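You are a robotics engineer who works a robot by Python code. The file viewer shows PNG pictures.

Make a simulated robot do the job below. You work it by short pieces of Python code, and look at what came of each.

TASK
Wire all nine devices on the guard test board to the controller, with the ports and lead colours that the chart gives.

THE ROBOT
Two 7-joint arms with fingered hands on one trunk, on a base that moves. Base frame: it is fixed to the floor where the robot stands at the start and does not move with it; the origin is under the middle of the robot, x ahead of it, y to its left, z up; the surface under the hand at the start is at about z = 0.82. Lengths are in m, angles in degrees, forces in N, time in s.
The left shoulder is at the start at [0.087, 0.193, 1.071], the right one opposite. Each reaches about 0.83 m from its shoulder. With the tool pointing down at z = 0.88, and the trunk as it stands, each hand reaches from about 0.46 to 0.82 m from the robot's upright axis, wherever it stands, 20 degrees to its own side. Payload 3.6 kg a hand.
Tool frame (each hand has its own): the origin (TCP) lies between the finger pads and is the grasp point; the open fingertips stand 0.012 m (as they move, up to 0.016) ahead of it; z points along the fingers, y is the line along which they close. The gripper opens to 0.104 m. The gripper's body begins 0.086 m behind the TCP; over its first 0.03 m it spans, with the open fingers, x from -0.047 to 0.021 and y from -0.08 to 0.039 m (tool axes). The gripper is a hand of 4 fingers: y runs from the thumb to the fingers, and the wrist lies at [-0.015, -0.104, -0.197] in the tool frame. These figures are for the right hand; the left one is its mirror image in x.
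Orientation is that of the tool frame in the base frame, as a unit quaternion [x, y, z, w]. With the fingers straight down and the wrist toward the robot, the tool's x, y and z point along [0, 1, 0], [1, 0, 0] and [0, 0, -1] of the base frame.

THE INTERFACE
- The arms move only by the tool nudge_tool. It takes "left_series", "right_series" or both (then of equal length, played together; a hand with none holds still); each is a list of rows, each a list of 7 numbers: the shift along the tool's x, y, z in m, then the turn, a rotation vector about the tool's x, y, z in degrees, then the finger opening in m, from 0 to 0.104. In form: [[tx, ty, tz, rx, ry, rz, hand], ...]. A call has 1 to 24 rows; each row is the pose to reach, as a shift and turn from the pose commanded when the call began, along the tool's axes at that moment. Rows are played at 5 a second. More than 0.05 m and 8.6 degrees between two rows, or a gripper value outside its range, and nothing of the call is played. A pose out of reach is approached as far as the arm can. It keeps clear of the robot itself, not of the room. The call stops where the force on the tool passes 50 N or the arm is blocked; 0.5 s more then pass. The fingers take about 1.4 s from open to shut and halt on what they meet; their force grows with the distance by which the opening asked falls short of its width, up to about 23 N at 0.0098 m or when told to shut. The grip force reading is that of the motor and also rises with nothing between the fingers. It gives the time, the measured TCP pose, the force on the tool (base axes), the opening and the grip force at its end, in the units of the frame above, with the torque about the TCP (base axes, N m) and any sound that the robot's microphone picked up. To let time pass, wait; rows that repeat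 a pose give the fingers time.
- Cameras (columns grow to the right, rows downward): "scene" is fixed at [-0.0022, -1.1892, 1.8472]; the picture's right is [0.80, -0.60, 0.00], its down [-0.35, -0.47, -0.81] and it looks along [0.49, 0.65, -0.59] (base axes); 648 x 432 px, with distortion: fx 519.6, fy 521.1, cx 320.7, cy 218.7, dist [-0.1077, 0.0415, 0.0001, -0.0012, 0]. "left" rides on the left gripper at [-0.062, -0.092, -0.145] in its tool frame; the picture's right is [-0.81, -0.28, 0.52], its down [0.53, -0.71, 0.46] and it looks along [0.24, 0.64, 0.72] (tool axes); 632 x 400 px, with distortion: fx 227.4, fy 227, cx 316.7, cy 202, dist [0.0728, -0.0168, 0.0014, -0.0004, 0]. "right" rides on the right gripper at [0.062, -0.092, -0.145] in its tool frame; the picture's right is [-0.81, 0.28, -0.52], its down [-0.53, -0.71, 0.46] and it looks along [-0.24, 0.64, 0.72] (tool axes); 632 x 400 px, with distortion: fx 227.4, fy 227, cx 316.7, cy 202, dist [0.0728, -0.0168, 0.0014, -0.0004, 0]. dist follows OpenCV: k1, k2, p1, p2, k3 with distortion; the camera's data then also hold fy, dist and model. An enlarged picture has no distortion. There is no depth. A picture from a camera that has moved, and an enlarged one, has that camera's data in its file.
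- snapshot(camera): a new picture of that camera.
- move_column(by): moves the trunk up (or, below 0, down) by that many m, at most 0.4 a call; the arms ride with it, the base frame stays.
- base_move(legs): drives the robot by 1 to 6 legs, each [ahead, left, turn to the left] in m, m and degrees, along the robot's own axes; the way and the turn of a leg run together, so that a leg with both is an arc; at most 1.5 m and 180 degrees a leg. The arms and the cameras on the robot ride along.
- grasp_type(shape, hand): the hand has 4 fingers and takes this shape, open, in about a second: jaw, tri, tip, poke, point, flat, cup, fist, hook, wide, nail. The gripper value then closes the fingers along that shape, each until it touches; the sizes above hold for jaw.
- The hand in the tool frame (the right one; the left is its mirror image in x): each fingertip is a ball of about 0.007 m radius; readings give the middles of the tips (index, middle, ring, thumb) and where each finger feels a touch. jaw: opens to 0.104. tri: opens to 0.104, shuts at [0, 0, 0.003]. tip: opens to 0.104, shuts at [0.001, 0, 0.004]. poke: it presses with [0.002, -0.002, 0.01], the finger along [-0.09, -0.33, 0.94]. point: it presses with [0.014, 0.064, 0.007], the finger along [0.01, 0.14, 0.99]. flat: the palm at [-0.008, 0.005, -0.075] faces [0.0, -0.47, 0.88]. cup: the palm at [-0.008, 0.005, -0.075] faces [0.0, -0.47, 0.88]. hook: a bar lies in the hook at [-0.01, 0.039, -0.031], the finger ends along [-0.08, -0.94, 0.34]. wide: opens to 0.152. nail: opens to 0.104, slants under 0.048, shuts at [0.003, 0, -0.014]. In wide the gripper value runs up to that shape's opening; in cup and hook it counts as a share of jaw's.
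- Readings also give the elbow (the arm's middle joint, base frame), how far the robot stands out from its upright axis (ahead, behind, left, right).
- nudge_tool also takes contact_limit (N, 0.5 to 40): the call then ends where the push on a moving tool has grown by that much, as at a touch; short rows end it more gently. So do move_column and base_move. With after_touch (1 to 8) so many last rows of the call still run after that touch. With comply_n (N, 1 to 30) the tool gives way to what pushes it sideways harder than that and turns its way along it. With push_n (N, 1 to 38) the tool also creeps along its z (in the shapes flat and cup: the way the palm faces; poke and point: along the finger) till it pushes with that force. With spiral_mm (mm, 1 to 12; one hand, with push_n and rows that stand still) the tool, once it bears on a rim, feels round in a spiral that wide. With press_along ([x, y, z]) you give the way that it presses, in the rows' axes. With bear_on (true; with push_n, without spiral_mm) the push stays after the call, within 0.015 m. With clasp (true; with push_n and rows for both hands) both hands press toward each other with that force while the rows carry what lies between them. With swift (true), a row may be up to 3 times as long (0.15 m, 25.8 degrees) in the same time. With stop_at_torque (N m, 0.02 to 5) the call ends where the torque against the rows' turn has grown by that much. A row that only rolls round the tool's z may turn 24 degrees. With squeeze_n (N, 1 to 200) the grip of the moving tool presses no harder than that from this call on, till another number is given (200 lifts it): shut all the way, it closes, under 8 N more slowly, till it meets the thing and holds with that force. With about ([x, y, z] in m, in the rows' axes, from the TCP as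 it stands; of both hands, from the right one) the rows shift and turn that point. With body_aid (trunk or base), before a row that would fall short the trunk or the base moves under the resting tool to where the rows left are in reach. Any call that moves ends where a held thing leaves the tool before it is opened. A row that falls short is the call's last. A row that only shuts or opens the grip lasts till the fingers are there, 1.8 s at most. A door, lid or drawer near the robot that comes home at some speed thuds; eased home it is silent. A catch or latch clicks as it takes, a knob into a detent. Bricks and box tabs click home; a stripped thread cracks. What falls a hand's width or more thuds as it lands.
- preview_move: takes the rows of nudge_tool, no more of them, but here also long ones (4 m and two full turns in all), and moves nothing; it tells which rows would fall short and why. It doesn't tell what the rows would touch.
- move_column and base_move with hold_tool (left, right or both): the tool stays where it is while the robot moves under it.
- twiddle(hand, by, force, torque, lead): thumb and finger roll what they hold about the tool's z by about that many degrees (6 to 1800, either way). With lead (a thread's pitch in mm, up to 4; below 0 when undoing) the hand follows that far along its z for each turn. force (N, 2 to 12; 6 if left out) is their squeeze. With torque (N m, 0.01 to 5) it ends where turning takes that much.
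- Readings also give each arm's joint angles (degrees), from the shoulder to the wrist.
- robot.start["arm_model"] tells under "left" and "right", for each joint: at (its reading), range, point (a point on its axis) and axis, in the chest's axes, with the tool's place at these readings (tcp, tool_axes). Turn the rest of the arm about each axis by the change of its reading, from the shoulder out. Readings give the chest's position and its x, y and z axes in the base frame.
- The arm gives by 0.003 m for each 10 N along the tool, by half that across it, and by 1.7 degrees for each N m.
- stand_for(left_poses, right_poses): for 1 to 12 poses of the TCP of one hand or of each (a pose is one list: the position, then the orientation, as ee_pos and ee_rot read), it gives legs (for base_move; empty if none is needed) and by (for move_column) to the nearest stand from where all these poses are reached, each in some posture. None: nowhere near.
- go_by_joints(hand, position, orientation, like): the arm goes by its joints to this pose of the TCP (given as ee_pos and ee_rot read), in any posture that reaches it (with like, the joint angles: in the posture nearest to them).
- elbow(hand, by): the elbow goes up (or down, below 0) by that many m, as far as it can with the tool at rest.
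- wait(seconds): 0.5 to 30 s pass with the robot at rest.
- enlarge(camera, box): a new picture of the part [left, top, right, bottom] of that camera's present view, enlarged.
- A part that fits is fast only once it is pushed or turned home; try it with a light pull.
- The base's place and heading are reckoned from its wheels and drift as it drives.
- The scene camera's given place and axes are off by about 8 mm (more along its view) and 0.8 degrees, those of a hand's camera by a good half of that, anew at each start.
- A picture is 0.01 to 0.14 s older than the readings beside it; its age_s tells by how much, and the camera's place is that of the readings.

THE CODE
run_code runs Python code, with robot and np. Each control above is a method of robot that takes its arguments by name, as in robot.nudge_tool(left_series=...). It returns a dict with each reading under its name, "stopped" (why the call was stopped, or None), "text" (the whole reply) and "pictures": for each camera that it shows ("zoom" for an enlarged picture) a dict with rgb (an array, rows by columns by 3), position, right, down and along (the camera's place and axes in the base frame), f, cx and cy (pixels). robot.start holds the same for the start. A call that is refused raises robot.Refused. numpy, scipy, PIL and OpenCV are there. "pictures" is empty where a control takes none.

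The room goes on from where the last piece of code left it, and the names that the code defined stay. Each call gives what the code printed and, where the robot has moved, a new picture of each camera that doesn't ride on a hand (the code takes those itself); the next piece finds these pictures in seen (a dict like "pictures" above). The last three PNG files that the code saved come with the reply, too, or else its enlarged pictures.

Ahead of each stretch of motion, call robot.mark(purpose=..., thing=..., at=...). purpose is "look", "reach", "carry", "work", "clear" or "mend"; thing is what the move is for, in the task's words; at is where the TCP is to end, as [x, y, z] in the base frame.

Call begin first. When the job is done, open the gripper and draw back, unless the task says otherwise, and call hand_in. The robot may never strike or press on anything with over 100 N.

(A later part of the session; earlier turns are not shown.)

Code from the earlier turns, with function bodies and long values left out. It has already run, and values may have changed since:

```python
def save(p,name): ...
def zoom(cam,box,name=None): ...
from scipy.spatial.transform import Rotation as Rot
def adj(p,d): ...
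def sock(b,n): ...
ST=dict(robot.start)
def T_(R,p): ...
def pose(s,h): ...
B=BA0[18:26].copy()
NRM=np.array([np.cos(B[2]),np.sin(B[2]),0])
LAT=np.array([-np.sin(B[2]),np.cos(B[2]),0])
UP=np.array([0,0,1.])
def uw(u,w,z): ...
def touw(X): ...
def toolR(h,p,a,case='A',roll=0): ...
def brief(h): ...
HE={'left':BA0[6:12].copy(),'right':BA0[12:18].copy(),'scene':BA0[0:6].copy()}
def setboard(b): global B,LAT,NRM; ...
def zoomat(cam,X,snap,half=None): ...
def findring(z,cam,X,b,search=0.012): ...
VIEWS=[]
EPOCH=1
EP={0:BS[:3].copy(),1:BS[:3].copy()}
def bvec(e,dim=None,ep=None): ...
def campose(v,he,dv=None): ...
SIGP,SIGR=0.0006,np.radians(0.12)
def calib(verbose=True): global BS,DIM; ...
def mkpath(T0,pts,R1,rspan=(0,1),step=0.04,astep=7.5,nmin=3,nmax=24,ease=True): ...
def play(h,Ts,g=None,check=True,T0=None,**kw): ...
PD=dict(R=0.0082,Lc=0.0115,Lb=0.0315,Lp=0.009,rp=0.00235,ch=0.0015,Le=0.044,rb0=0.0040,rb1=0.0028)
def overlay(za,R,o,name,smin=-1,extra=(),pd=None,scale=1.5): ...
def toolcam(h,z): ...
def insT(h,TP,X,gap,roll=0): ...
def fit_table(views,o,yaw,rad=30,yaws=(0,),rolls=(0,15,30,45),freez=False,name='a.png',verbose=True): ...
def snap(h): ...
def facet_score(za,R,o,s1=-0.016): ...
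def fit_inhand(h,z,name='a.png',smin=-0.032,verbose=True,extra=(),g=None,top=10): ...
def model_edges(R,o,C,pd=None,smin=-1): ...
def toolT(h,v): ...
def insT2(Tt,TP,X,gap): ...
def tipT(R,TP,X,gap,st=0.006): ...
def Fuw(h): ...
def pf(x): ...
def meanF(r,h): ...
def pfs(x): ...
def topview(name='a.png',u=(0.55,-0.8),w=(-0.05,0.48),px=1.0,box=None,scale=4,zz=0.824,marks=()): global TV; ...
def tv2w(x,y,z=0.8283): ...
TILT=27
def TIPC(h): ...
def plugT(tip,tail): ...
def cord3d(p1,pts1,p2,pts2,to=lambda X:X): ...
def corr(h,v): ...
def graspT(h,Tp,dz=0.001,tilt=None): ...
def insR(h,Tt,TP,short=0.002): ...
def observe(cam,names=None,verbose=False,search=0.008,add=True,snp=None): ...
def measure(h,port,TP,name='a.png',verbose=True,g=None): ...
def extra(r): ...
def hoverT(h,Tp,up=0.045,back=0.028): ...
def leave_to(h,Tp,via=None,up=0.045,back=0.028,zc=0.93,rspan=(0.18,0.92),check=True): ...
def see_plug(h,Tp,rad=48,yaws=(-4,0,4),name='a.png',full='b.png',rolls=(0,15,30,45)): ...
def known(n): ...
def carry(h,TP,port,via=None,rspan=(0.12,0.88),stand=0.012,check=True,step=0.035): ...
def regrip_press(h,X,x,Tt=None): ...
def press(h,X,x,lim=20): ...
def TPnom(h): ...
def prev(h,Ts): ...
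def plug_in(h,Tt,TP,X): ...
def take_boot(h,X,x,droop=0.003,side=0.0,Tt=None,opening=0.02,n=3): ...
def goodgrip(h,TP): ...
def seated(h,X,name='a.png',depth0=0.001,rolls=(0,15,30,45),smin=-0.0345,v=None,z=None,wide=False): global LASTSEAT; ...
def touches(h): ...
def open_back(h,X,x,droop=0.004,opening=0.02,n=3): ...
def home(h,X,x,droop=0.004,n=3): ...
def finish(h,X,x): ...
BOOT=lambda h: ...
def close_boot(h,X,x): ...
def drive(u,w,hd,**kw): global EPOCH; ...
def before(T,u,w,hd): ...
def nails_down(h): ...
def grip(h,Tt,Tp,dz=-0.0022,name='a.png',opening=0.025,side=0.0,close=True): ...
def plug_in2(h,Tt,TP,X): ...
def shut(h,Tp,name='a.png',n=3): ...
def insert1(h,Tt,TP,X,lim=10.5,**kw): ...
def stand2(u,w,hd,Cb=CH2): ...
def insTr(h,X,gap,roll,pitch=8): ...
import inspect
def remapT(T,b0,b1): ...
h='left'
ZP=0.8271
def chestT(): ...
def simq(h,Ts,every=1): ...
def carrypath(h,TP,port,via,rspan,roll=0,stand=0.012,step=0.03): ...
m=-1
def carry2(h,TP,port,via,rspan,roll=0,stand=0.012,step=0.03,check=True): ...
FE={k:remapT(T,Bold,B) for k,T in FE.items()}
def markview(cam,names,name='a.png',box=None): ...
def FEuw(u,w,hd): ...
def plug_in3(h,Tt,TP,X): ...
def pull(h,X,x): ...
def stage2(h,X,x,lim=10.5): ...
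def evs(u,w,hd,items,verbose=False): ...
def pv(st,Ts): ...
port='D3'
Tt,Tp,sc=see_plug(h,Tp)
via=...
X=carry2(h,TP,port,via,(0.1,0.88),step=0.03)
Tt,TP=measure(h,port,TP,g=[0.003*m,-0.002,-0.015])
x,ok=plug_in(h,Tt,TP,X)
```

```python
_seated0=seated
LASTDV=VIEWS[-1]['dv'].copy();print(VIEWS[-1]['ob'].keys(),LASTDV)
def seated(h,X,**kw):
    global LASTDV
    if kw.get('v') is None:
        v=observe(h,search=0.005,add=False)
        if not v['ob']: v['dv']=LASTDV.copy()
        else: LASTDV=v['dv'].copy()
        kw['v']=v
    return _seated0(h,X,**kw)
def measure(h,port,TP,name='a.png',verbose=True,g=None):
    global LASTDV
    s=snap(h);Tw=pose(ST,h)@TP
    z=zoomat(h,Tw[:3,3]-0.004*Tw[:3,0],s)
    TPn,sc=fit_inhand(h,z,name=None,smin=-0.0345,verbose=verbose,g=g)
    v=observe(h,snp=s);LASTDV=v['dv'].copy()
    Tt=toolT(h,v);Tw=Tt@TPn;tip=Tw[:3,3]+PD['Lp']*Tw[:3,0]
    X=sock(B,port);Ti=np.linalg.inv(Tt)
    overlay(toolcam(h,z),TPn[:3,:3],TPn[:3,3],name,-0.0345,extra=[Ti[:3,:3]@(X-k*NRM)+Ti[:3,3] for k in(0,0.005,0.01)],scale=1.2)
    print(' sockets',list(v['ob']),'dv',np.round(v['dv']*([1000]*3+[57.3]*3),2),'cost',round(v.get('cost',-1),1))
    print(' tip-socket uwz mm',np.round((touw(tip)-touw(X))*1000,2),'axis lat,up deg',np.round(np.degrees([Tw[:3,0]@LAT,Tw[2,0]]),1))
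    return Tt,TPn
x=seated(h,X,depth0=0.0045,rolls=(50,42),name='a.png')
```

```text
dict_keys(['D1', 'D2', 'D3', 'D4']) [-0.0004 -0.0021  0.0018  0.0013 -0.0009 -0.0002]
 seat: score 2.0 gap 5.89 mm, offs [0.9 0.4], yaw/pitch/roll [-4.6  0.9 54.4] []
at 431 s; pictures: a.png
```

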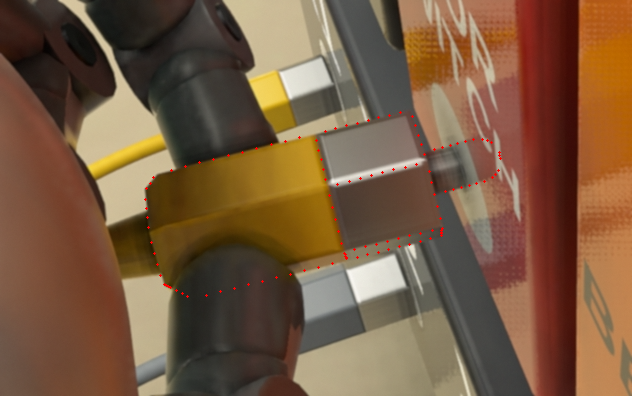

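```python
x[0]=0.0053
x,ok=home(h,X,x);print(ok)
```

```text
t=432.2 stop=None uwz=[0.1165 0.0456 1.0079] F=[0.6, 0.1, 0.1] gap=0.0201 gf=0.0 q=[56, 35, -32, 70, 6, -87, 108] elb=[0.05 0.43 1.14]
 seat: score 2.3 gap 4.75 mm, offs [-0.2 -0.1], yaw/pitch/roll [ 1.5  2.3 54.5] ['D1', 'D2', 'D3', 'D4']
  boot from tips uwz [2.7 0.1 0.9]
t=434.1 stop=None uwz=[0.1209 0.0456 1.0083] F=[-0.9, 1.3, 0.2] gap=0.001 gf=11.4 q=[56, 35, -32, 70, 6, -87, 108] elb=[0.05 0.43 1.14]
   > left_touch: [[-0.0051, 0.0013, -0.0128], -, -, [-0.0043, -0.0053, -0.0135]]
  F [1.4 0.7 0.2]
 seat: score 1.9 gap 4.81 mm, offs [-0.2 -0.1], yaw/pitch/roll [ 2.7  2.2 54.1] ['D1', 'D2', 'D3', 'D4']
  boot off axis -2.4 -2.0 boot in tool [ -5.1  -3.7 -15. ]
t=436.4 stop=stopped in row 9 (left hand): the force on the tool changed by as much as was asked; the commanded pose now lies on the row's line, as far along as the tool got uwz=[0.125  0.0369 1.0104] F=[-7.9, -2.1, 0.5] gap=0.001 gf=12.3 q=[58, 34, -32, 66, 5, -85, 107] elb=[0.05 0.42 1.15]
   > left_touch: [[-0.0044, 0.0007, -0.0146], -, -, [-0.001, -0.0056, -0.0154]]
   > heard: snap
   > stopped in row 9 (left hand): the force on the tool changed by as much as was asked; the commanded pose now lies on the row's line, as far along as the tool got
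  F [-0.7  8.1  0.5] moved 8.7
 seat: score 1.3 gap 0.66 mm, offs [-0.1  0. ], yaw/pitch/roll [-5.8  3.9 54.7] ['D1', 'D2', 'D3', 'D4']
t=437.3 stop=None uwz=[0.1244 0.0408 1.0084] F=[4.7, 0.7, 0.6] gap=0.0 gf=23.2 q=[57, 35, -32, 68, 6, -86, 107] elb=[0.05 0.42 1.14]
   > left_touch: [[-0.0049, 0.0017, -0.0143], -, -, [-0.0026, -0.0048, -0.015]]
  pull [-0.1 -4.8  0.6]
 seat: score 1.6 gap 0.76 mm, offs [0.7 0. ], yaw/pitch/roll [-3.3  4.9 63.7] ['D2', 'D3', 'D4']
True
at 437 s; pictures: scene, b.png, a.png, c.png
```

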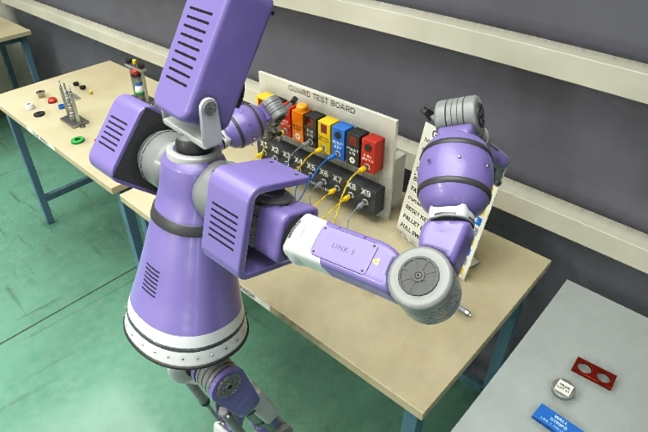

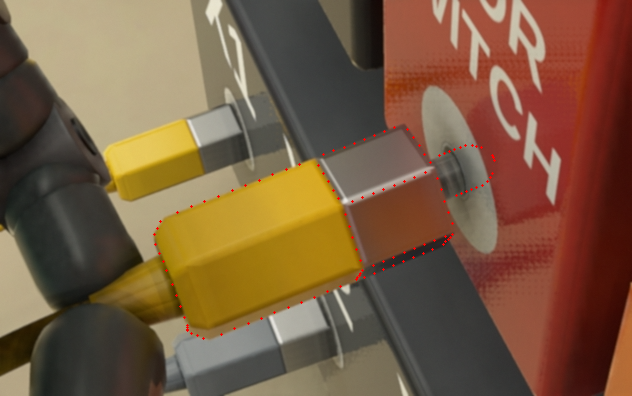

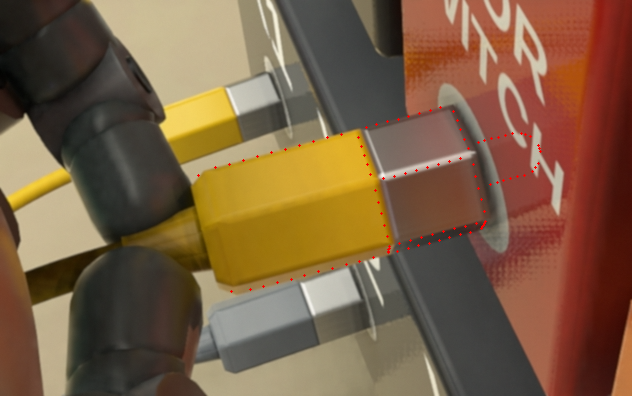

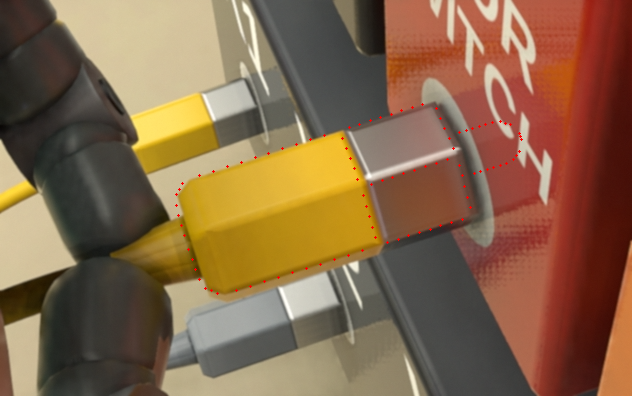

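```python
THING='free end of the grey lead from X9';PORTNAME='the pallet eye';port='D8'
stC=(-0.395,0.64,-9.0)
T1=T_(toolR(h,Rot.from_euler('z',-72,degrees=True).apply(NRM),TILT),uw(-0.33,0.22,1.05));Tb=before(T1,*stC);print(touw(Tb[:3,3]))
T0=pose(ST,h);p0=T0[:3,3]
Ts=[T0]+mkpath(T0,[p0+0.05*UP-0.012*NRM,uw(0.04,0.17,1.07),Tb[:3,3]],Tb[:3,:3],rspan=(0.15,1.0),step=0.04)
robot.mark(purpose='reach',thing=THING,at=[float(v) for v in graspT(h,FE['g2'])[:3,3]])
r=play(h,Ts,[0.02]+[0.026]*(len(Ts)-1))
drive(*stC)
brief('left');brief('right');save(snap(h),'a.png');save(snap('right'),'b.png')
```

```text
[-0.1105  0.2704  1.05  ]
Traceback (most recent call last):
  File "code156", line 7, in <module>
    r=play(h,Ts,[0.02]+[0.026]*(len(Ts)-1))
  File "code24", line 25, in play
    if 'every row is in reach' not in pr['text']: raise RuntimeError(pr['text'])
                                                  ^^^^^^^^^^^^^^^^^^^^^^^^^^^^^^
RuntimeError: left hand would fall short: row 12, 13 (row 12: joint 4 at its end (1 is at the shoulder); short by 0.004 m and 0.0 degrees; the last pose is in reach with the trunk moved by -0.3 m; with body_aid the robot looks for a place from which the rows are in reach)
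left fingertips at the last pose, as now bent (base frame): [[0.646, -0.093, 1.065], [0.617, -0.078, 1.099], [0.604, -0.067, 1.098], [0.633, -0.1, 1.065]]
at 437 s; pictures: scene
```

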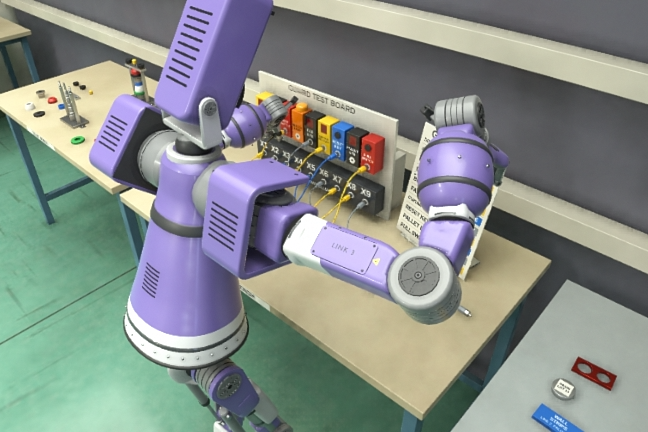

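```python
T1=T_(toolR(h,Rot.from_euler('z',-80,degrees=True).apply(NRM),TILT),uw(-0.44,0.17,1.04));Tb=before(T1,*stC);print(touw(Tb[:3,3]))
T0=pose(ST,h);p0=T0[:3,3]
Ts=[T0]+mkpath(T0,[p0+0.05*UP-0.012*NRM,uw(0.0,0.16,1.075),Tb[:3,3]],Tb[:3,:3],rspan=(0.15,1.0),step=0.04)
robot.mark(purpose='reach',thing=THING,at=[float(v) for v in graspT(h,FE['g2'])[:3,3]])
r=play(h,Ts,[0.02]+[0.026]*(len(Ts)-1))
drive(*stC)
brief('left');brief('right');save(snap(h),'a.png');save(snap('right'),'b.png')
```

```text
[-0.1976  0.1867  1.04  ]
t=441.6 stop=None uwz=[-0.1971  0.19    1.0392] F=[-0.5, -0.1, -0.5] gap=0.0251 gf=0.0 q=[40, 37, -41, 127, 18, -90, 90] elb=[0.06 0.48 1.09]
base [0.3333, -0.4357, -8.7] [-0.3894  0.6368  0.    ] None ['stops so far: 1']
t=443.5 stop=None uwz=[-0.4378  0.1733  1.0394] F=[-0.1, 0.0, 0.5] gap=0.0251 gf=0.0 q=[40, 37, -41, 127, 18, -90, 90] elb=[-0.1   0.37  1.1 ]
t=443.5 stop=None uwz=[-0.8924  0.413   1.2794] F=[1.1, 0.2, 0.5] gap=0.0294 gf=0.0 q=[82, 90, -40, 116, 83, -90, 48] elb=[-0.88  0.76  1.32]
at 443 s; pictures: scene, a.png, b.png
```

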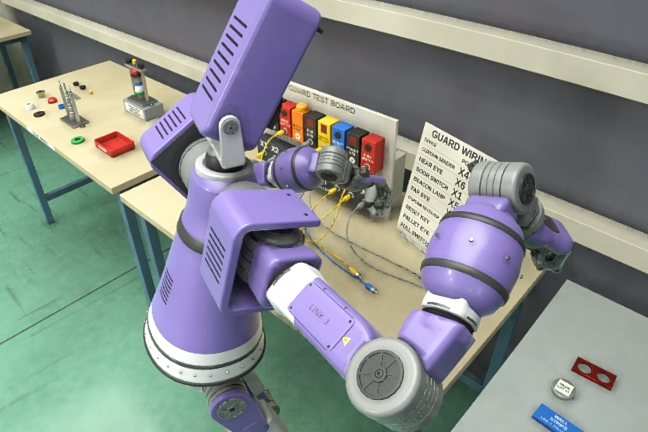

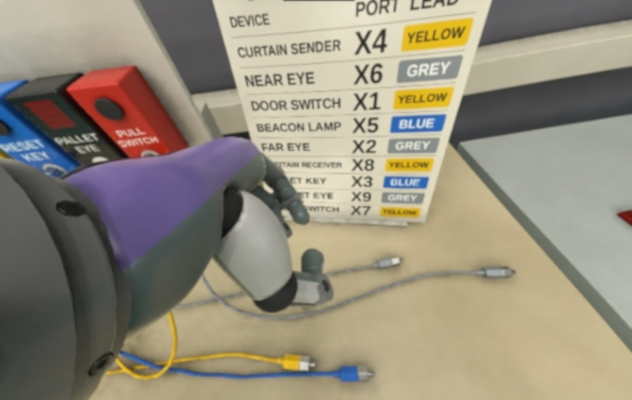

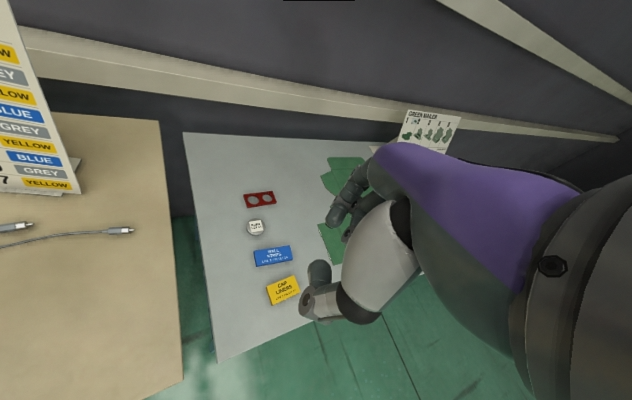

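```python
s=snap(h)
for n in ('g2','g3','b2','y4'):
    T=FE[n];z=zoomat(h,T[:3,3]-0.014*T[:3,0],s);za=adj(z,HE[h]);o=T[:3,3].copy();o[2]=ZP
    print(n,touw(o));FE[n],sc=fit_table([za],o,np.arctan2(T[1,0],T[0,0]),rad=60,yaws=(-4,0,4),rolls=(30,),name={'g2':'a.png','b2':'b.png'}.get(n))
markview(h,['g2','g3','b2','y4'],'c.png',[100,230,400,400])
```

```text
g2 [-0.7107  0.1422  0.8271]
  plug score 9.63 uwz [-0.7087  0.1418  0.8271] ypr [-86.2  -0.   30.1] moved [ 0.1  2.  -0. ]
g3 [-0.5606  0.1025  0.8271]
  plug score 8.34 uwz [-0.5583  0.1013  0.8271] ypr [-73.8  -0.   30.3] moved [ 0.8  2.5 -0. ]
b2 [-0.4712  0.241   0.8271]
  plug score 9.47 uwz [-0.4703  0.2418  0.8271] ypr [-85.8  -0.   32.8] moved [-0.9  0.7  0. ]
y4 [-0.3986  0.2225  0.8271]
  plug score 9.14 uwz [-0.3983  0.2244  0.8271] ypr [-91.9  -0.   28.5] moved [-1.9  0.  -0. ]
at 443 s; pictures: a.png, b.png, c.png
```

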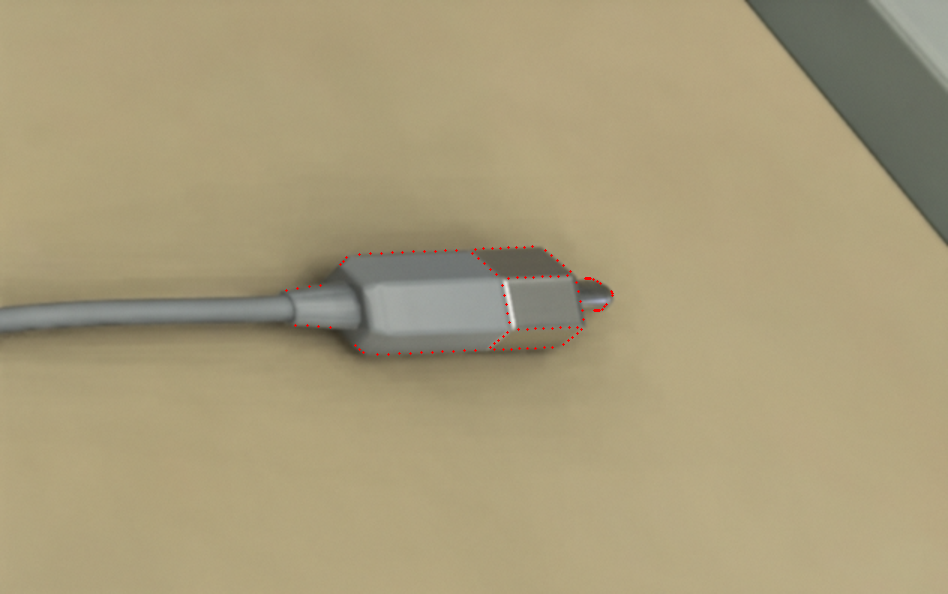

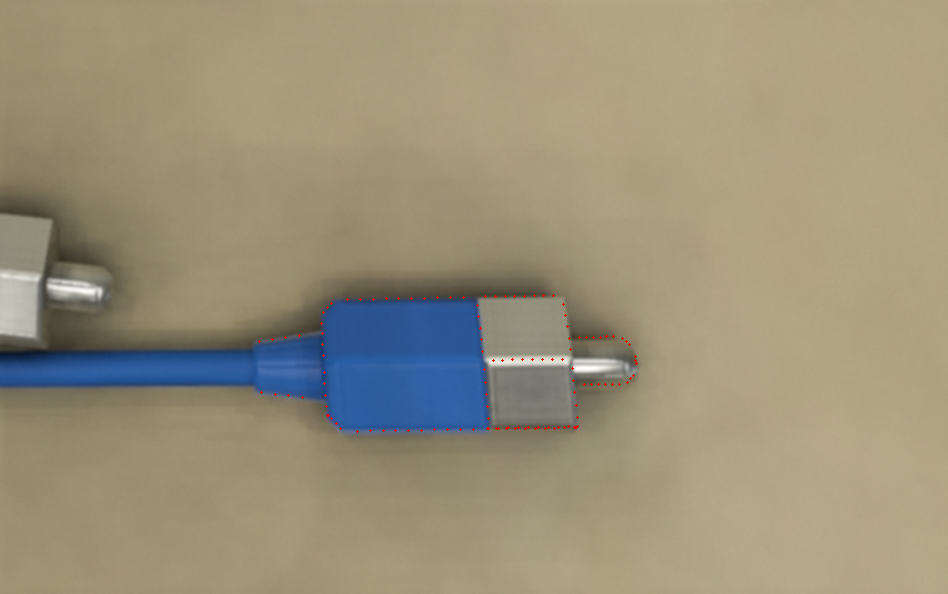

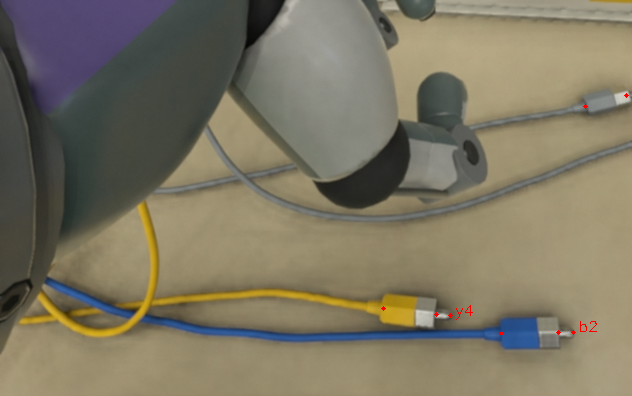

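```python
Tp=FE['g2'];T0=pose(ST,h);Th=hoverT(h,Tp)
Ts=mkpath(T0,[uw(-0.59,0.145,0.96),Th[:3,3]],Th[:3,:3],rspan=(0,0.85),step=0.04)
r=play(h,Ts,0.026)
Tt,Tp,sc=see_plug(h,Tp)
print(prev(h,[graspT(h,Tp,-0.003)]))
```

```text
t=445.8 stop=None uwz=[-0.6586  0.1387  0.8569] F=[0.7, 0.4, -0.2] gap=0.0251 gf=0.0 q=[49, 2, -57, 61, 7, -47, 79] elb=[-0.29  0.37  1.08]
  plug score 9.69 uwz [-0.7095  0.1403  0.8271] ypr [-86.2  -0.   26.8] moved [ 1.6 -0.5  0. ]
  sockets [] [0. 0. 0. 0. 0. 0.]
  preview: every row is in reach
True
at 446 s; pictures: scene, b.png, a.png
```

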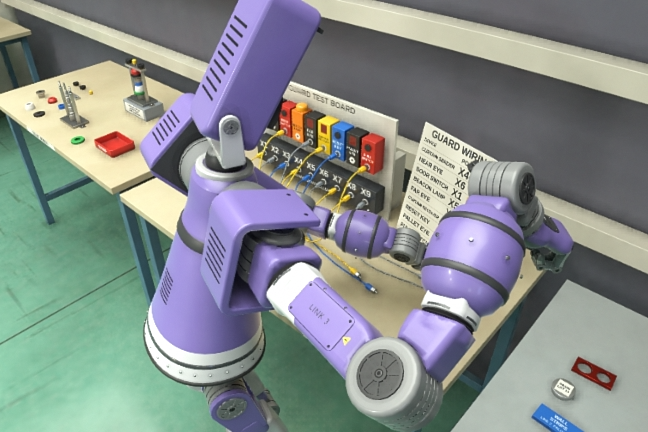

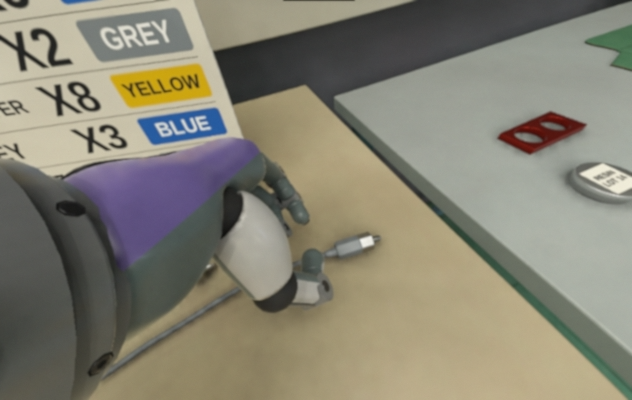

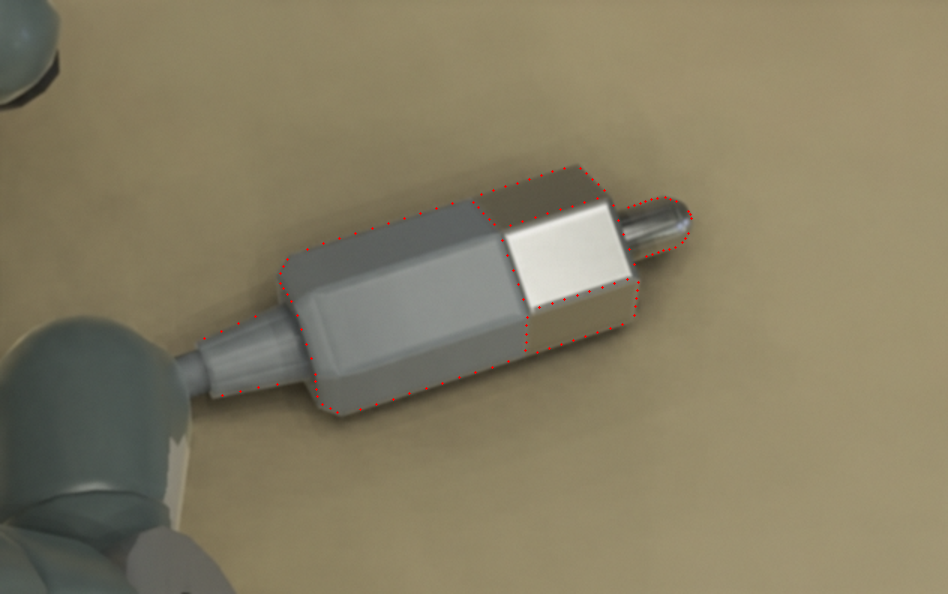

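```python
TP,sc=grip(h,Tt,Tp,dz=-0.0003)
print(touches(h),Fuw(h),ST['left_fingertips']); 
if TP is not None:
    print(goodgrip(h,TP))
    p0=pose(ST,h)[:3,3]
    for roll in (0,-10):
        Ti=insT(h,TP,sock(B,port),0.016,roll=roll);p1=Ti[:3,3]
        via=[p0+0.055*UP+0.004*LAT,uw(-0.45,0.2,0.98),uw(-0.22,0.17,1.05),p1-0.05*NRM+0.004*UP]
        Ts,X,Ti=carrypath(h,TP,port,via,(0.15,0.9),roll,stand=0.016,step=0.034)
        print(len(Ts));prev(h,Ts);simq(h,Ts,4)
```

```text
t=447.5 stop=None uwz=[-0.6877  0.1402  0.8147] F=[0.5, -0.7, 0.6] gap=0.0251 gf=0.1 q=[56, -6, -72, 38, 10, -33, 91] elb=[-0.35  0.37  1.1 ]
t=448.4 stop=None uwz=[-0.6869  0.1392  0.8138] F=[-0.4, 0.9, 8.0] gap=0.0255 gf=0.1 q=[56, -7, -71, 36, 11, -32, 90] elb=[-0.35  0.37  1.11]
   > left_touch: [[0.003, 0.0211, -0.008], -, -, [0.0017, -0.0226, -0.0082]]
t=449.6 stop=None uwz=[-0.6868  0.1392  0.8136] F=[0.1, 0.0, 0.5] gap=0.0117 gf=12.0 q=[56, -7, -71, 37, 10, -33, 90] elb=[-0.35  0.37  1.1 ]
   > left_touch: [[-0.0042, 0.0057, -0.0161], -, -, [-0.0022, -0.011, -0.0128]]
  F [-0.  -0.1  0.5]
  score 6.81 (8.96,2.15) front [-26.2  -4.6  -3.8] ypr [-3.  -0.4 43. ] grip pt [ -3.2  -3.2 -15.7]
  score 6.74 (9.04,2.30) front [-26.1  -4.1  -3.1] ypr [-3.1 -0.1 41.4] grip pt [ -3.   -2.7 -14.9]
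  score 2.41 (5.42,3.01) front [-26.1  -2.7  -4. ] ypr [ 1.3 -2.5 -2.3] grip pt [ -3.5  -3.3 -16.8]
[[-0.0042, 0.0057, -0.0161], None, None, [-0.0022, -0.011, -0.0128]] [-0.  -0.1  0.5] [[-0.0041, 0.0114, -0.0156], [0.0082, -0.0045, -0.0506], [0.025, -0.0071, -0.0585], [-0.0029, -0.0151, -0.0148]]
True
23
  preview: every row is in reach
0 [ 56  -4 -70  44  10 -37  90] 0.0 19
4 [ 49  18 -63  90   9 -64  93] 0.0 41
8 [ 35  24 -50 116  -4 -93 103] 0.0 22
12 [  19   10  -26  127  -29 -109   91] 0.0 6
16 [  20  -11    0  128  -53 -104   75] 0.0 11
20 [ 34  -8  17 104 -54 -96  84] 0.0 15
22 [ 39  -6  18  96 -54 -93  87] 0.0 17
23
  preview: every row is in reach
0 [ 56  -4 -70  44  10 -37  90] 0.0 19
4 [ 49  18 -63  90   9 -63  93] 0.0 41
8 [ 35  25 -49 116  -1 -91 105] 0.0 24
12 [  21   16  -26  129  -17 -110  100] 0.0 5
16 [  21  -10    5  130  -43 -109   76] 0.0 6
20 [ 37  -9  23 107 -47 -99  82] 0.0 14
22 [ 41  -7  24  98 -46 -96  84] 0.0 16
at 450 s; pictures: scene, a.png
```

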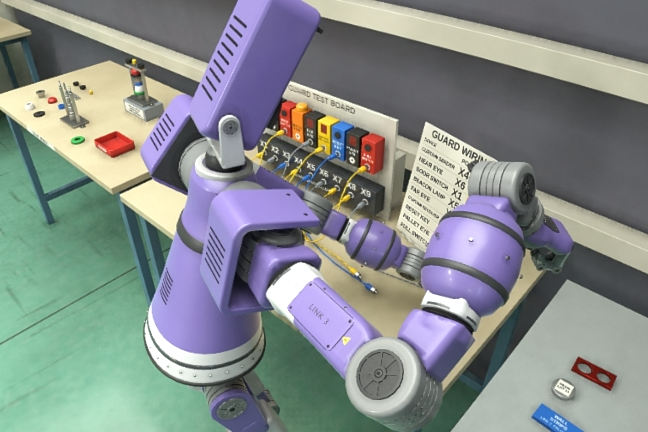

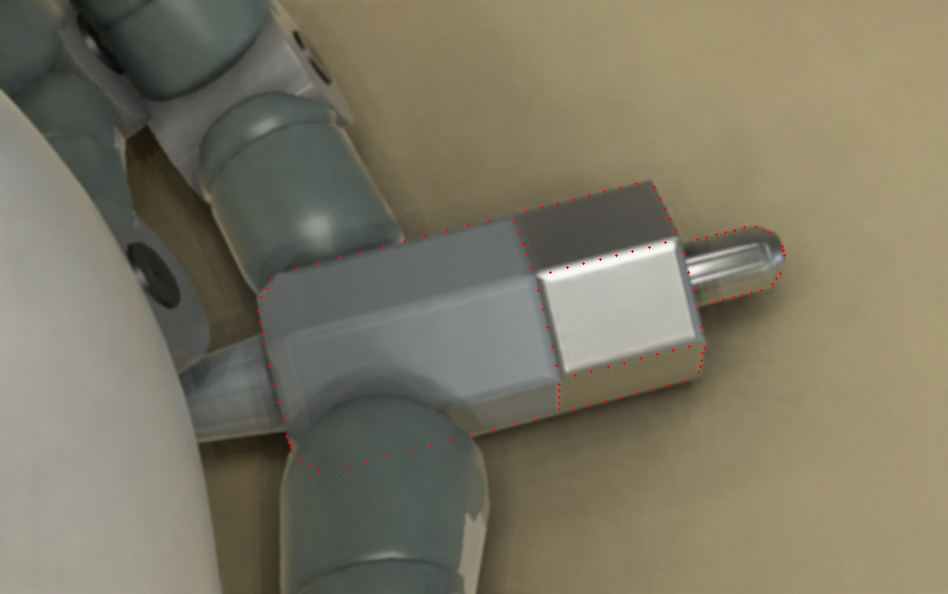

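```python
Ti=insT(h,TP,sock(B,port),0.016);p1=Ti[:3,3]
via=[p0+0.055*UP+0.004*LAT,uw(-0.45,0.19,0.98),uw(-0.21,0.17,1.045),p1-0.05*NRM+0.004*UP]
X=carry2(h,TP,port,via,(0.15,0.9),stand=0.016,step=0.034)
print(touches(h),Fuw(h))
save(snap(h),'b.png')
Tt,TP=measure(h,port,TP,g=[0.003*m,-0.002,-0.015])
```

```text
t=455.0 stop=None uwz=[-0.1771  0.0485  1.0126] F=[0.2, 0.6, -0.3] gap=0.0092 gf=5.5 q=[36, 6, 6, 96, -41, -104, 96] elb=[-0.23  0.39  1.04]
   > left_touch: [[-0.0044, 0.0076, -0.0149], -, -, [-0.0037, -0.009, -0.0135]]
[[-0.0044, 0.0076, -0.0149], None, None, [-0.0037, -0.009, -0.0135]] [ 0.6 -0.3 -0.3]
  score 4.08 (8.63,4.55) front [-28.   -3.3  -3.5] ypr [-2.1  2.9 47.6] grip pt [ -4.3  -2.3 -14.1]
  score 3.85 (8.32,4.48) front [-28.3  -4.1  -4.8] ypr [-1.9  2.7 48.9] grip pt [ -4.6  -3.3 -15.5]
  score 2.00 (6.95,4.96) front [-28.4  -2.9  -4.4] ypr [-7.2 -1.6  2.5] grip pt [ -5.8   0.4 -16.7]
 sockets ['D8'] dv [ 2.8   1.17 -0.19 -0.08  0.1   0.01] cost 5.5
 tip-socket uwz mm [ 0.97 13.09  1.71] axis lat,up deg [0.9 3.4]
at 455 s; pictures: scene, b.png, a.png
```

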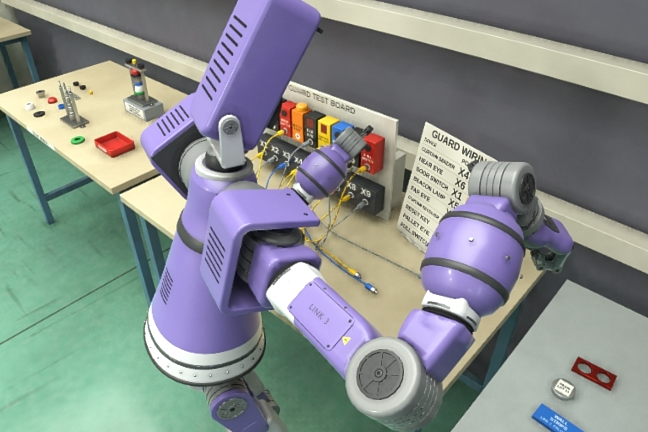

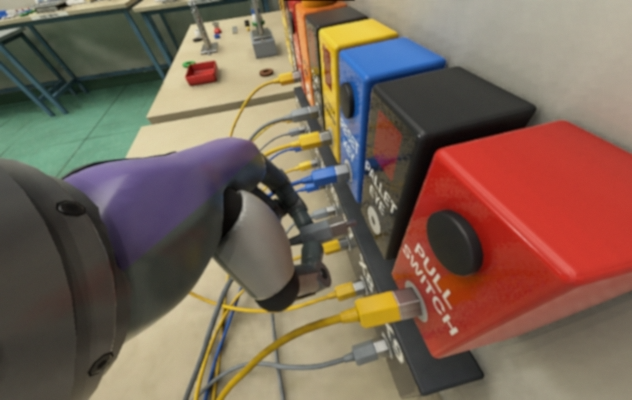

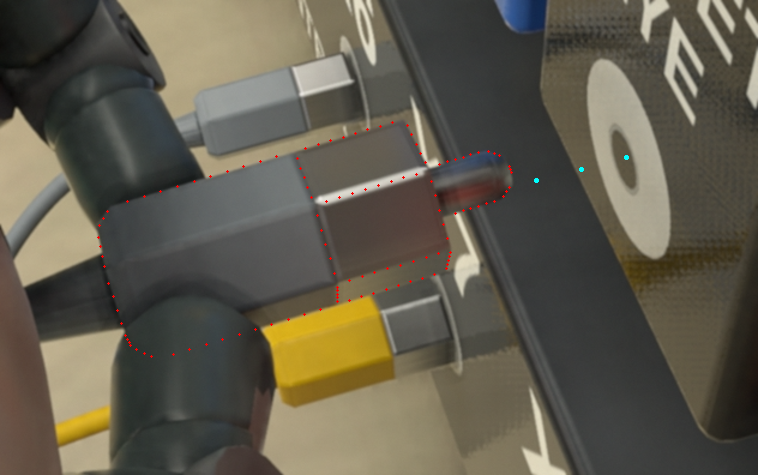

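```python
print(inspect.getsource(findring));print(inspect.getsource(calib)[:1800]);print(SIGP,SIGR)
v=observe(h,verbose=True,add=False,search=0.01)
for vv in VIEWS[-6:]:
    R,p=campose(vv,HE[vv['cam']],vv['dv']);R0,p0_=campose(vv,HE[vv['cam']],np.zeros(6));d=p-p0_
    print(list(vv['ob']),np.round(np.array([d@LAT,-d@NRM,d[2]])*1000,1))
R,p=campose(v,HE[h],v['dv']);R0,p0_=campose(v,HE[h],np.zeros(6));d=p-p0_;print('now',np.round(np.array([d@LAT,-d@NRM,d[2]])*1000,1))
```

```text
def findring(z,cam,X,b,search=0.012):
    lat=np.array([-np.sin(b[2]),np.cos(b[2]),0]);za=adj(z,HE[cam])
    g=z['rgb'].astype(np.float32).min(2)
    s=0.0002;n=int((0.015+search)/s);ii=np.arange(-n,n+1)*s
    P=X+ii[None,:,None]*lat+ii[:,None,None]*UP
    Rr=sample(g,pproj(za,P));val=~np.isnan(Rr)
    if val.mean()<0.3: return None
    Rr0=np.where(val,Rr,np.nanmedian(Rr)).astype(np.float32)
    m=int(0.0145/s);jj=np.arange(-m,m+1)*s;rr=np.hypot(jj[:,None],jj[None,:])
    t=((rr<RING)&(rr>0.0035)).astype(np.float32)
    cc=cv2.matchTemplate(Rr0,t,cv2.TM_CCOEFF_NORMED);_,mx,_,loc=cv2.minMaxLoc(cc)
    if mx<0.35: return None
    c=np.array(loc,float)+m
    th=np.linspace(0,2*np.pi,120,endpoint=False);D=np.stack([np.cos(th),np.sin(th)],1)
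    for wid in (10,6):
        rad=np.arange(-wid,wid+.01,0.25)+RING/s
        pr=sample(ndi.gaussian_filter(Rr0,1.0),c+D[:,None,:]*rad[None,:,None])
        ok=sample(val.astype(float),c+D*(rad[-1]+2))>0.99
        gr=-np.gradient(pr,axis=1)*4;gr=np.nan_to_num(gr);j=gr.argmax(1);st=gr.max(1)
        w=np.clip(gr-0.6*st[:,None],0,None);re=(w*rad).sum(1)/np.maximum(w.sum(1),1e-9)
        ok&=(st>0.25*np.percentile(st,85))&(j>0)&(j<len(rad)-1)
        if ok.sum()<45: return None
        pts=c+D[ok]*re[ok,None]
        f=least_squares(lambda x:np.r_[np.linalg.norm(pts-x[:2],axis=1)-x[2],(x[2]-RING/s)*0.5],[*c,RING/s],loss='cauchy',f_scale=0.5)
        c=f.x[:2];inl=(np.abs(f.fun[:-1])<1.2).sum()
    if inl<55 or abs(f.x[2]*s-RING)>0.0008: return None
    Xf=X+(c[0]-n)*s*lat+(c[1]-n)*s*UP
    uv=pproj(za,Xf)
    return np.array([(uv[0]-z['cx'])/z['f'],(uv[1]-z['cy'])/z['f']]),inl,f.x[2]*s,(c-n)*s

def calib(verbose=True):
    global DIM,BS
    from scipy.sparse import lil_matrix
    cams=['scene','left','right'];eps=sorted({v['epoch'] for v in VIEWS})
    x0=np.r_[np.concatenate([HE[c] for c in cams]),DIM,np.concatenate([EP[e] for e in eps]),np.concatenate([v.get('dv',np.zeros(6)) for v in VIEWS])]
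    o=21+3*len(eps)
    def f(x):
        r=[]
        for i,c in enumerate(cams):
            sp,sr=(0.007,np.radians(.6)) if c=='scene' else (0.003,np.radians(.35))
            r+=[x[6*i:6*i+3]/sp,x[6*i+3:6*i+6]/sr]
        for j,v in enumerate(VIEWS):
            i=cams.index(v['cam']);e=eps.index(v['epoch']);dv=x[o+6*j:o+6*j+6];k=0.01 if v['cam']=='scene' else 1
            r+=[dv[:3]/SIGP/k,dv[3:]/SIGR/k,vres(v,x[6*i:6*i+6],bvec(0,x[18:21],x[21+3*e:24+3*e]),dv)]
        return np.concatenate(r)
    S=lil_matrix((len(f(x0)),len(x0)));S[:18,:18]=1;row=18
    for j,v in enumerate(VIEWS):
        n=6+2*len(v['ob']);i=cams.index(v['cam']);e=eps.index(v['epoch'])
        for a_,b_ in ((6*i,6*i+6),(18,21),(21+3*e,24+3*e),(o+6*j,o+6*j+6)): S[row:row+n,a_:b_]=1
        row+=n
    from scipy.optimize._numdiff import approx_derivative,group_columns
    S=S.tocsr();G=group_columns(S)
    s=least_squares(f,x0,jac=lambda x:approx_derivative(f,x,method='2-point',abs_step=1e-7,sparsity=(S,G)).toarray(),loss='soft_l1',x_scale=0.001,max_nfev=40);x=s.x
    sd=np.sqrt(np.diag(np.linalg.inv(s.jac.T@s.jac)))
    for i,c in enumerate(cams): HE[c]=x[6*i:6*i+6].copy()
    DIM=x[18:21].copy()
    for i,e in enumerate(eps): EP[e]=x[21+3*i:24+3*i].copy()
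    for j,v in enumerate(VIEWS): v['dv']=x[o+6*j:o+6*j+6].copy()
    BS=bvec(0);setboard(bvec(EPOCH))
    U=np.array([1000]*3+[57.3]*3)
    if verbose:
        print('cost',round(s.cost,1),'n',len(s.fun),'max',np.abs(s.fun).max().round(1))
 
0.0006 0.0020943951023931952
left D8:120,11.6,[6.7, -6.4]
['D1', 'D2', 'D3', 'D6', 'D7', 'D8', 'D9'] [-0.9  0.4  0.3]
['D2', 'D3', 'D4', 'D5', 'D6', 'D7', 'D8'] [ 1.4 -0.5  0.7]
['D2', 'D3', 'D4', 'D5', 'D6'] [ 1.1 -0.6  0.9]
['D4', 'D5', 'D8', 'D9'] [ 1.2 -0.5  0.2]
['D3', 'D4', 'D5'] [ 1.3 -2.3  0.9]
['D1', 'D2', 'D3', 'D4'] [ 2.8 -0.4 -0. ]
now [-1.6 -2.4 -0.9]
at 455 s; pictures: 1490_zoom.png, 1491_zoom.png, 1492_zoom.png
```

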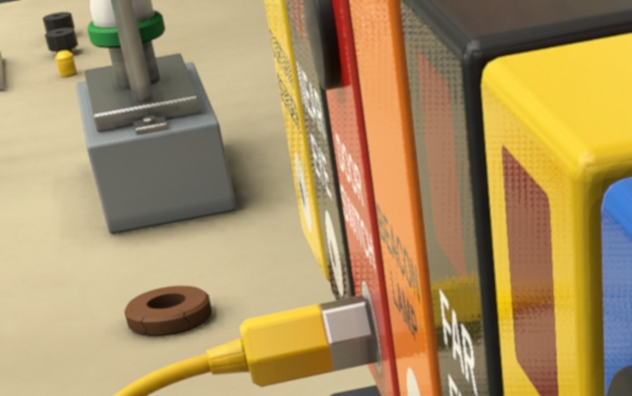

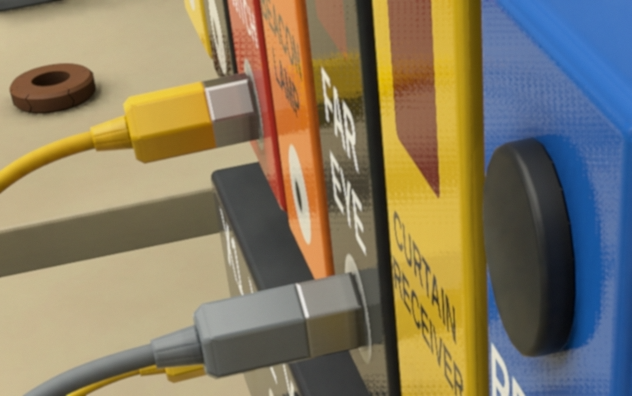

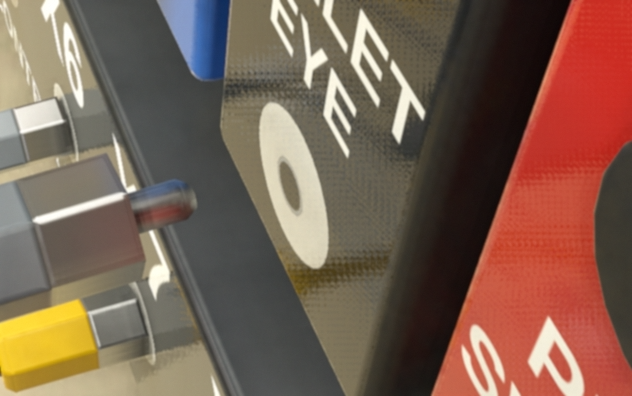

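```python
def shiftframe(du,dw):
    d=uw(du,dw,0)-uw(0,0,0);EP[EPOCH][:2]+=d[:2];setboard(bvec(EPOCH))
shiftframe(0.0026,0.0027)
Tt,TP=measure(h,port,TP,g=[0.003*m,-0.002,-0.015]);X=sock(B,port)
R,ang,cw=insR(h,Tt,TP);Te=tipT(R,TP,X,-0.009);d=pose(ST,h)@np.linalg.inv(Tt)
if np.abs(LASTDV[:3]).max()<0.001 and prev(h,[d@tipT(R,TP,X,0.004),d@Te]):
    x,ok=plug_in(h,Tt,TP,X);print(ok)
```

```text
score 4.19 (8.79,4.60) front [-27.8  -3.1  -3.4] ypr [-0.6  0.6 47.7] grip pt [ -4.5  -2.8 -15. ]
  score 4.06 (8.50,4.43) front [-28.3  -4.1  -4.9] ypr [-1.7  2.6 48.9] grip pt [ -4.6  -3.3 -15.6]
  score 1.89 (7.04,5.15) front [-28.6  -3.4  -5.5] ypr [-6.8 -2.6  2.5] grip pt [ -6.2  -0.4 -18.3]
 sockets ['D4', 'D8'] dv [-0.41 -0.03  0.21  0.04  0.04  0.27] cost 1.9
 tip-socket uwz mm [ 0.8  13.59  2.04] axis lat,up deg [2.3 0.9]
  preview: every row is in reach
t=458.2 stop=stopped in row 10 (left hand): the force on the tool changed by as much as was asked; the commanded pose now lies on the row's line, as far along as the tool got uwz=[-0.178   0.0263  1.009 ] F=[-4.8, 0.2, -0.7] gap=0.0086 gf=20.9 q=[39, 7, 6, 91, -39, -101, 95] elb=[-0.23  0.38  1.06]
   > left_touch: [[-0.0046, 0.006, -0.0126], -, -, [-0.0023, -0.0081, -0.0142]]
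   > stopped in row 10 (left hand): the force on the tool changed by as much as was asked; the commanded pose now lies on the row's line, as far along as the tool got
  lean 0.0 F [ 1.   4.7 -0.7]
 seat: score 2.5 gap 4.64 mm, offs [-0.1  0.1], yaw/pitch/roll [-1.4  2.4 52.3] ['D8']
t=459.7 stop=None uwz=[-0.1806  0.0427  1.0087] F=[-0.2, 1.2, 0.4] gap=0.0198 gf=0.1 q=[36, 7, 6, 96, -39, -103, 93] elb=[-0.23  0.39  1.05]
 seat: score 2.7 gap 4.97 mm, offs [-0.2  0.1], yaw/pitch/roll [ 1.1  1.8 51.7] ['D4', 'D8']
  boot from tips uwz [-0.4  0.4  0.5]
t=461.4 stop=None uwz=[-0.1804  0.0432  1.0087] F=[-1.8, 1.1, -0.7] gap=0.001 gf=11.5 q=[36, 7, 6, 96, -39, -103, 93] elb=[-0.23  0.39  1.05]
   > left_touch: [[-0.006, 0.0015, -0.0133], -, -, [-0.0042, -0.0055, -0.0141]]
  F [ 1.4  1.6 -0.7]
 seat: score 2.3 gap 6.01 mm, offs [-0.2 -0.1], yaw/pitch/roll [ 6.3 -3.  53.1] ['D4', 'D8']
  boot off axis -5.6 2.4 boot in tool [ -6.4  -6.8 -19.8]
t=463.5 stop=stopped in row 8 (left hand): the force on the tool changed by as much as was asked; the commanded pose now lies on the row's line, as far along as the tool got uwz=[-0.1755  0.036   1.0077] F=[-8.2, -0.1, 0.7] gap=0.0022 gf=11.5 q=[37, 7, 7, 94, -39, -101, 93] elb=[-0.23  0.39  1.05]
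   > left_touch: [[-0.0058, 0.0018, -0.0143], -, -, [-0.0024, -0.0044, -0.0156]]
   > heard: snap
   > stopped in row 8 (left hand): the force on the tool changed by as much as was asked; the commanded pose now lies on the row's line, as far along as the tool got
  F [1.3 8.1 0.7] moved 7.2
 seat: score 1.7 gap 1.00 mm, offs [-0.  0.], yaw/pitch/roll [-1.3  2.8 52.4] ['D4', 'D8']
t=464.6 stop=None uwz=[-0.1755  0.042   1.0063] F=[3.3, 0.7, 1.1] gap=0.0001 gf=23.0 q=[36, 7, 7, 96, -39, -102, 93] elb=[-0.23  0.39  1.04]
   > left_touch: [-, -, -, [-0.004, -0.0037, -0.0114]]
  pull [ 0.1 -3.4  1.1]
 seat: score 1.4 gap 1.02 mm, offs [-0.1  0. ], yaw/pitch/roll [ 1.1  3.6 50.5] ['D8']
True
at 465 s; pictures: scene, b.png, a.png, c.png
```

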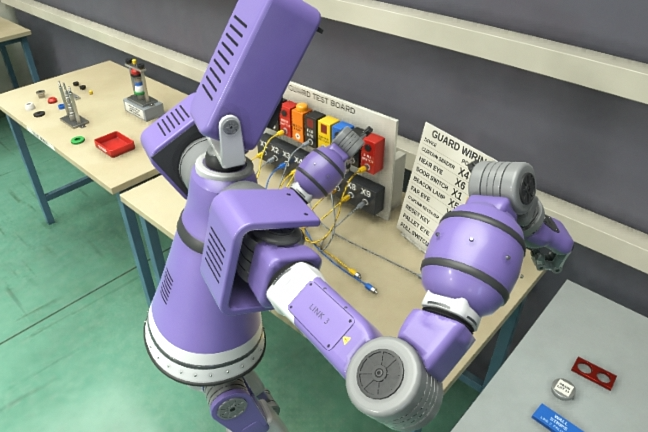

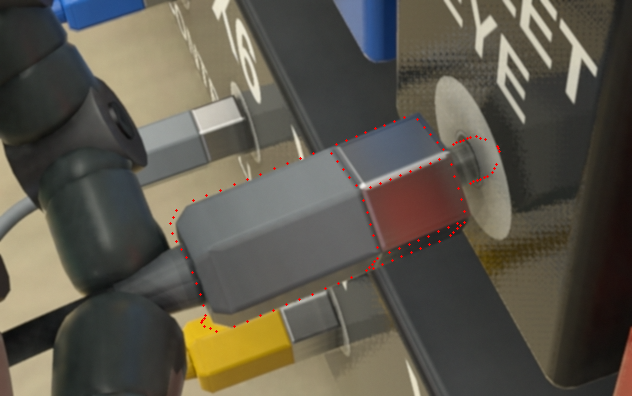

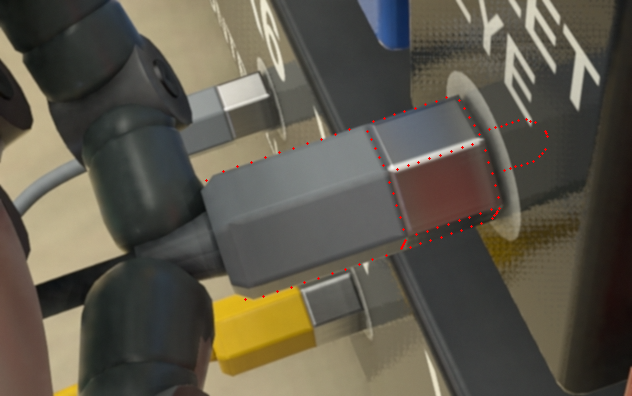

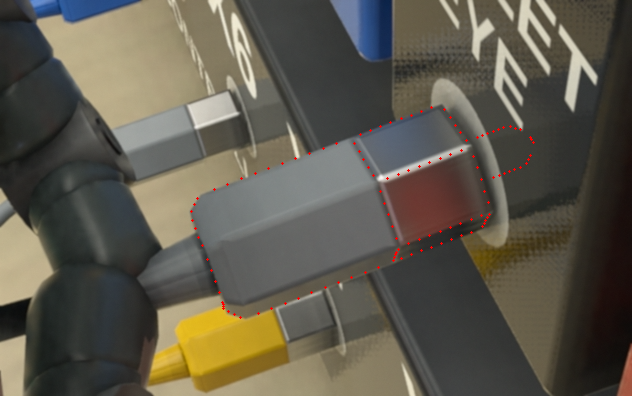

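```python
THING='free end of the grey lead from X6';PORTNAME='the near eye';port='D2'
Tp=FE['g3'];p0=pose(ST,h)[:3,3]
r=leave_to(h,Tp,via=[p0+0.05*UP-0.012*NRM,uw(-0.3,0.15,1.08),uw(-0.48,0.125,0.95)],rspan=(0.12,0.85))
Tt,Tp,sc=see_plug(h,Tp)
save(zoom('scene',[240,140,420,300]),'c.png')
```

```text
t=469.3 stop=None uwz=[-0.5134  0.1114  0.8586] F=[0.0, -0.4, -0.8] gap=0.0256 gf=0.1 q=[29, 12, -32, 85, 0, -56, 70] elb=[-0.21  0.43  1.02]
  plug score 8.95 uwz [-0.5607  0.0984  0.8271] ypr [-74.3  -0.   26.9] moved [0.2 0.3 0. ]
  sockets [] [0. 0. 0. 0. 0. 0.]
at 469 s; pictures: scene, b.png, a.png, c.png
```

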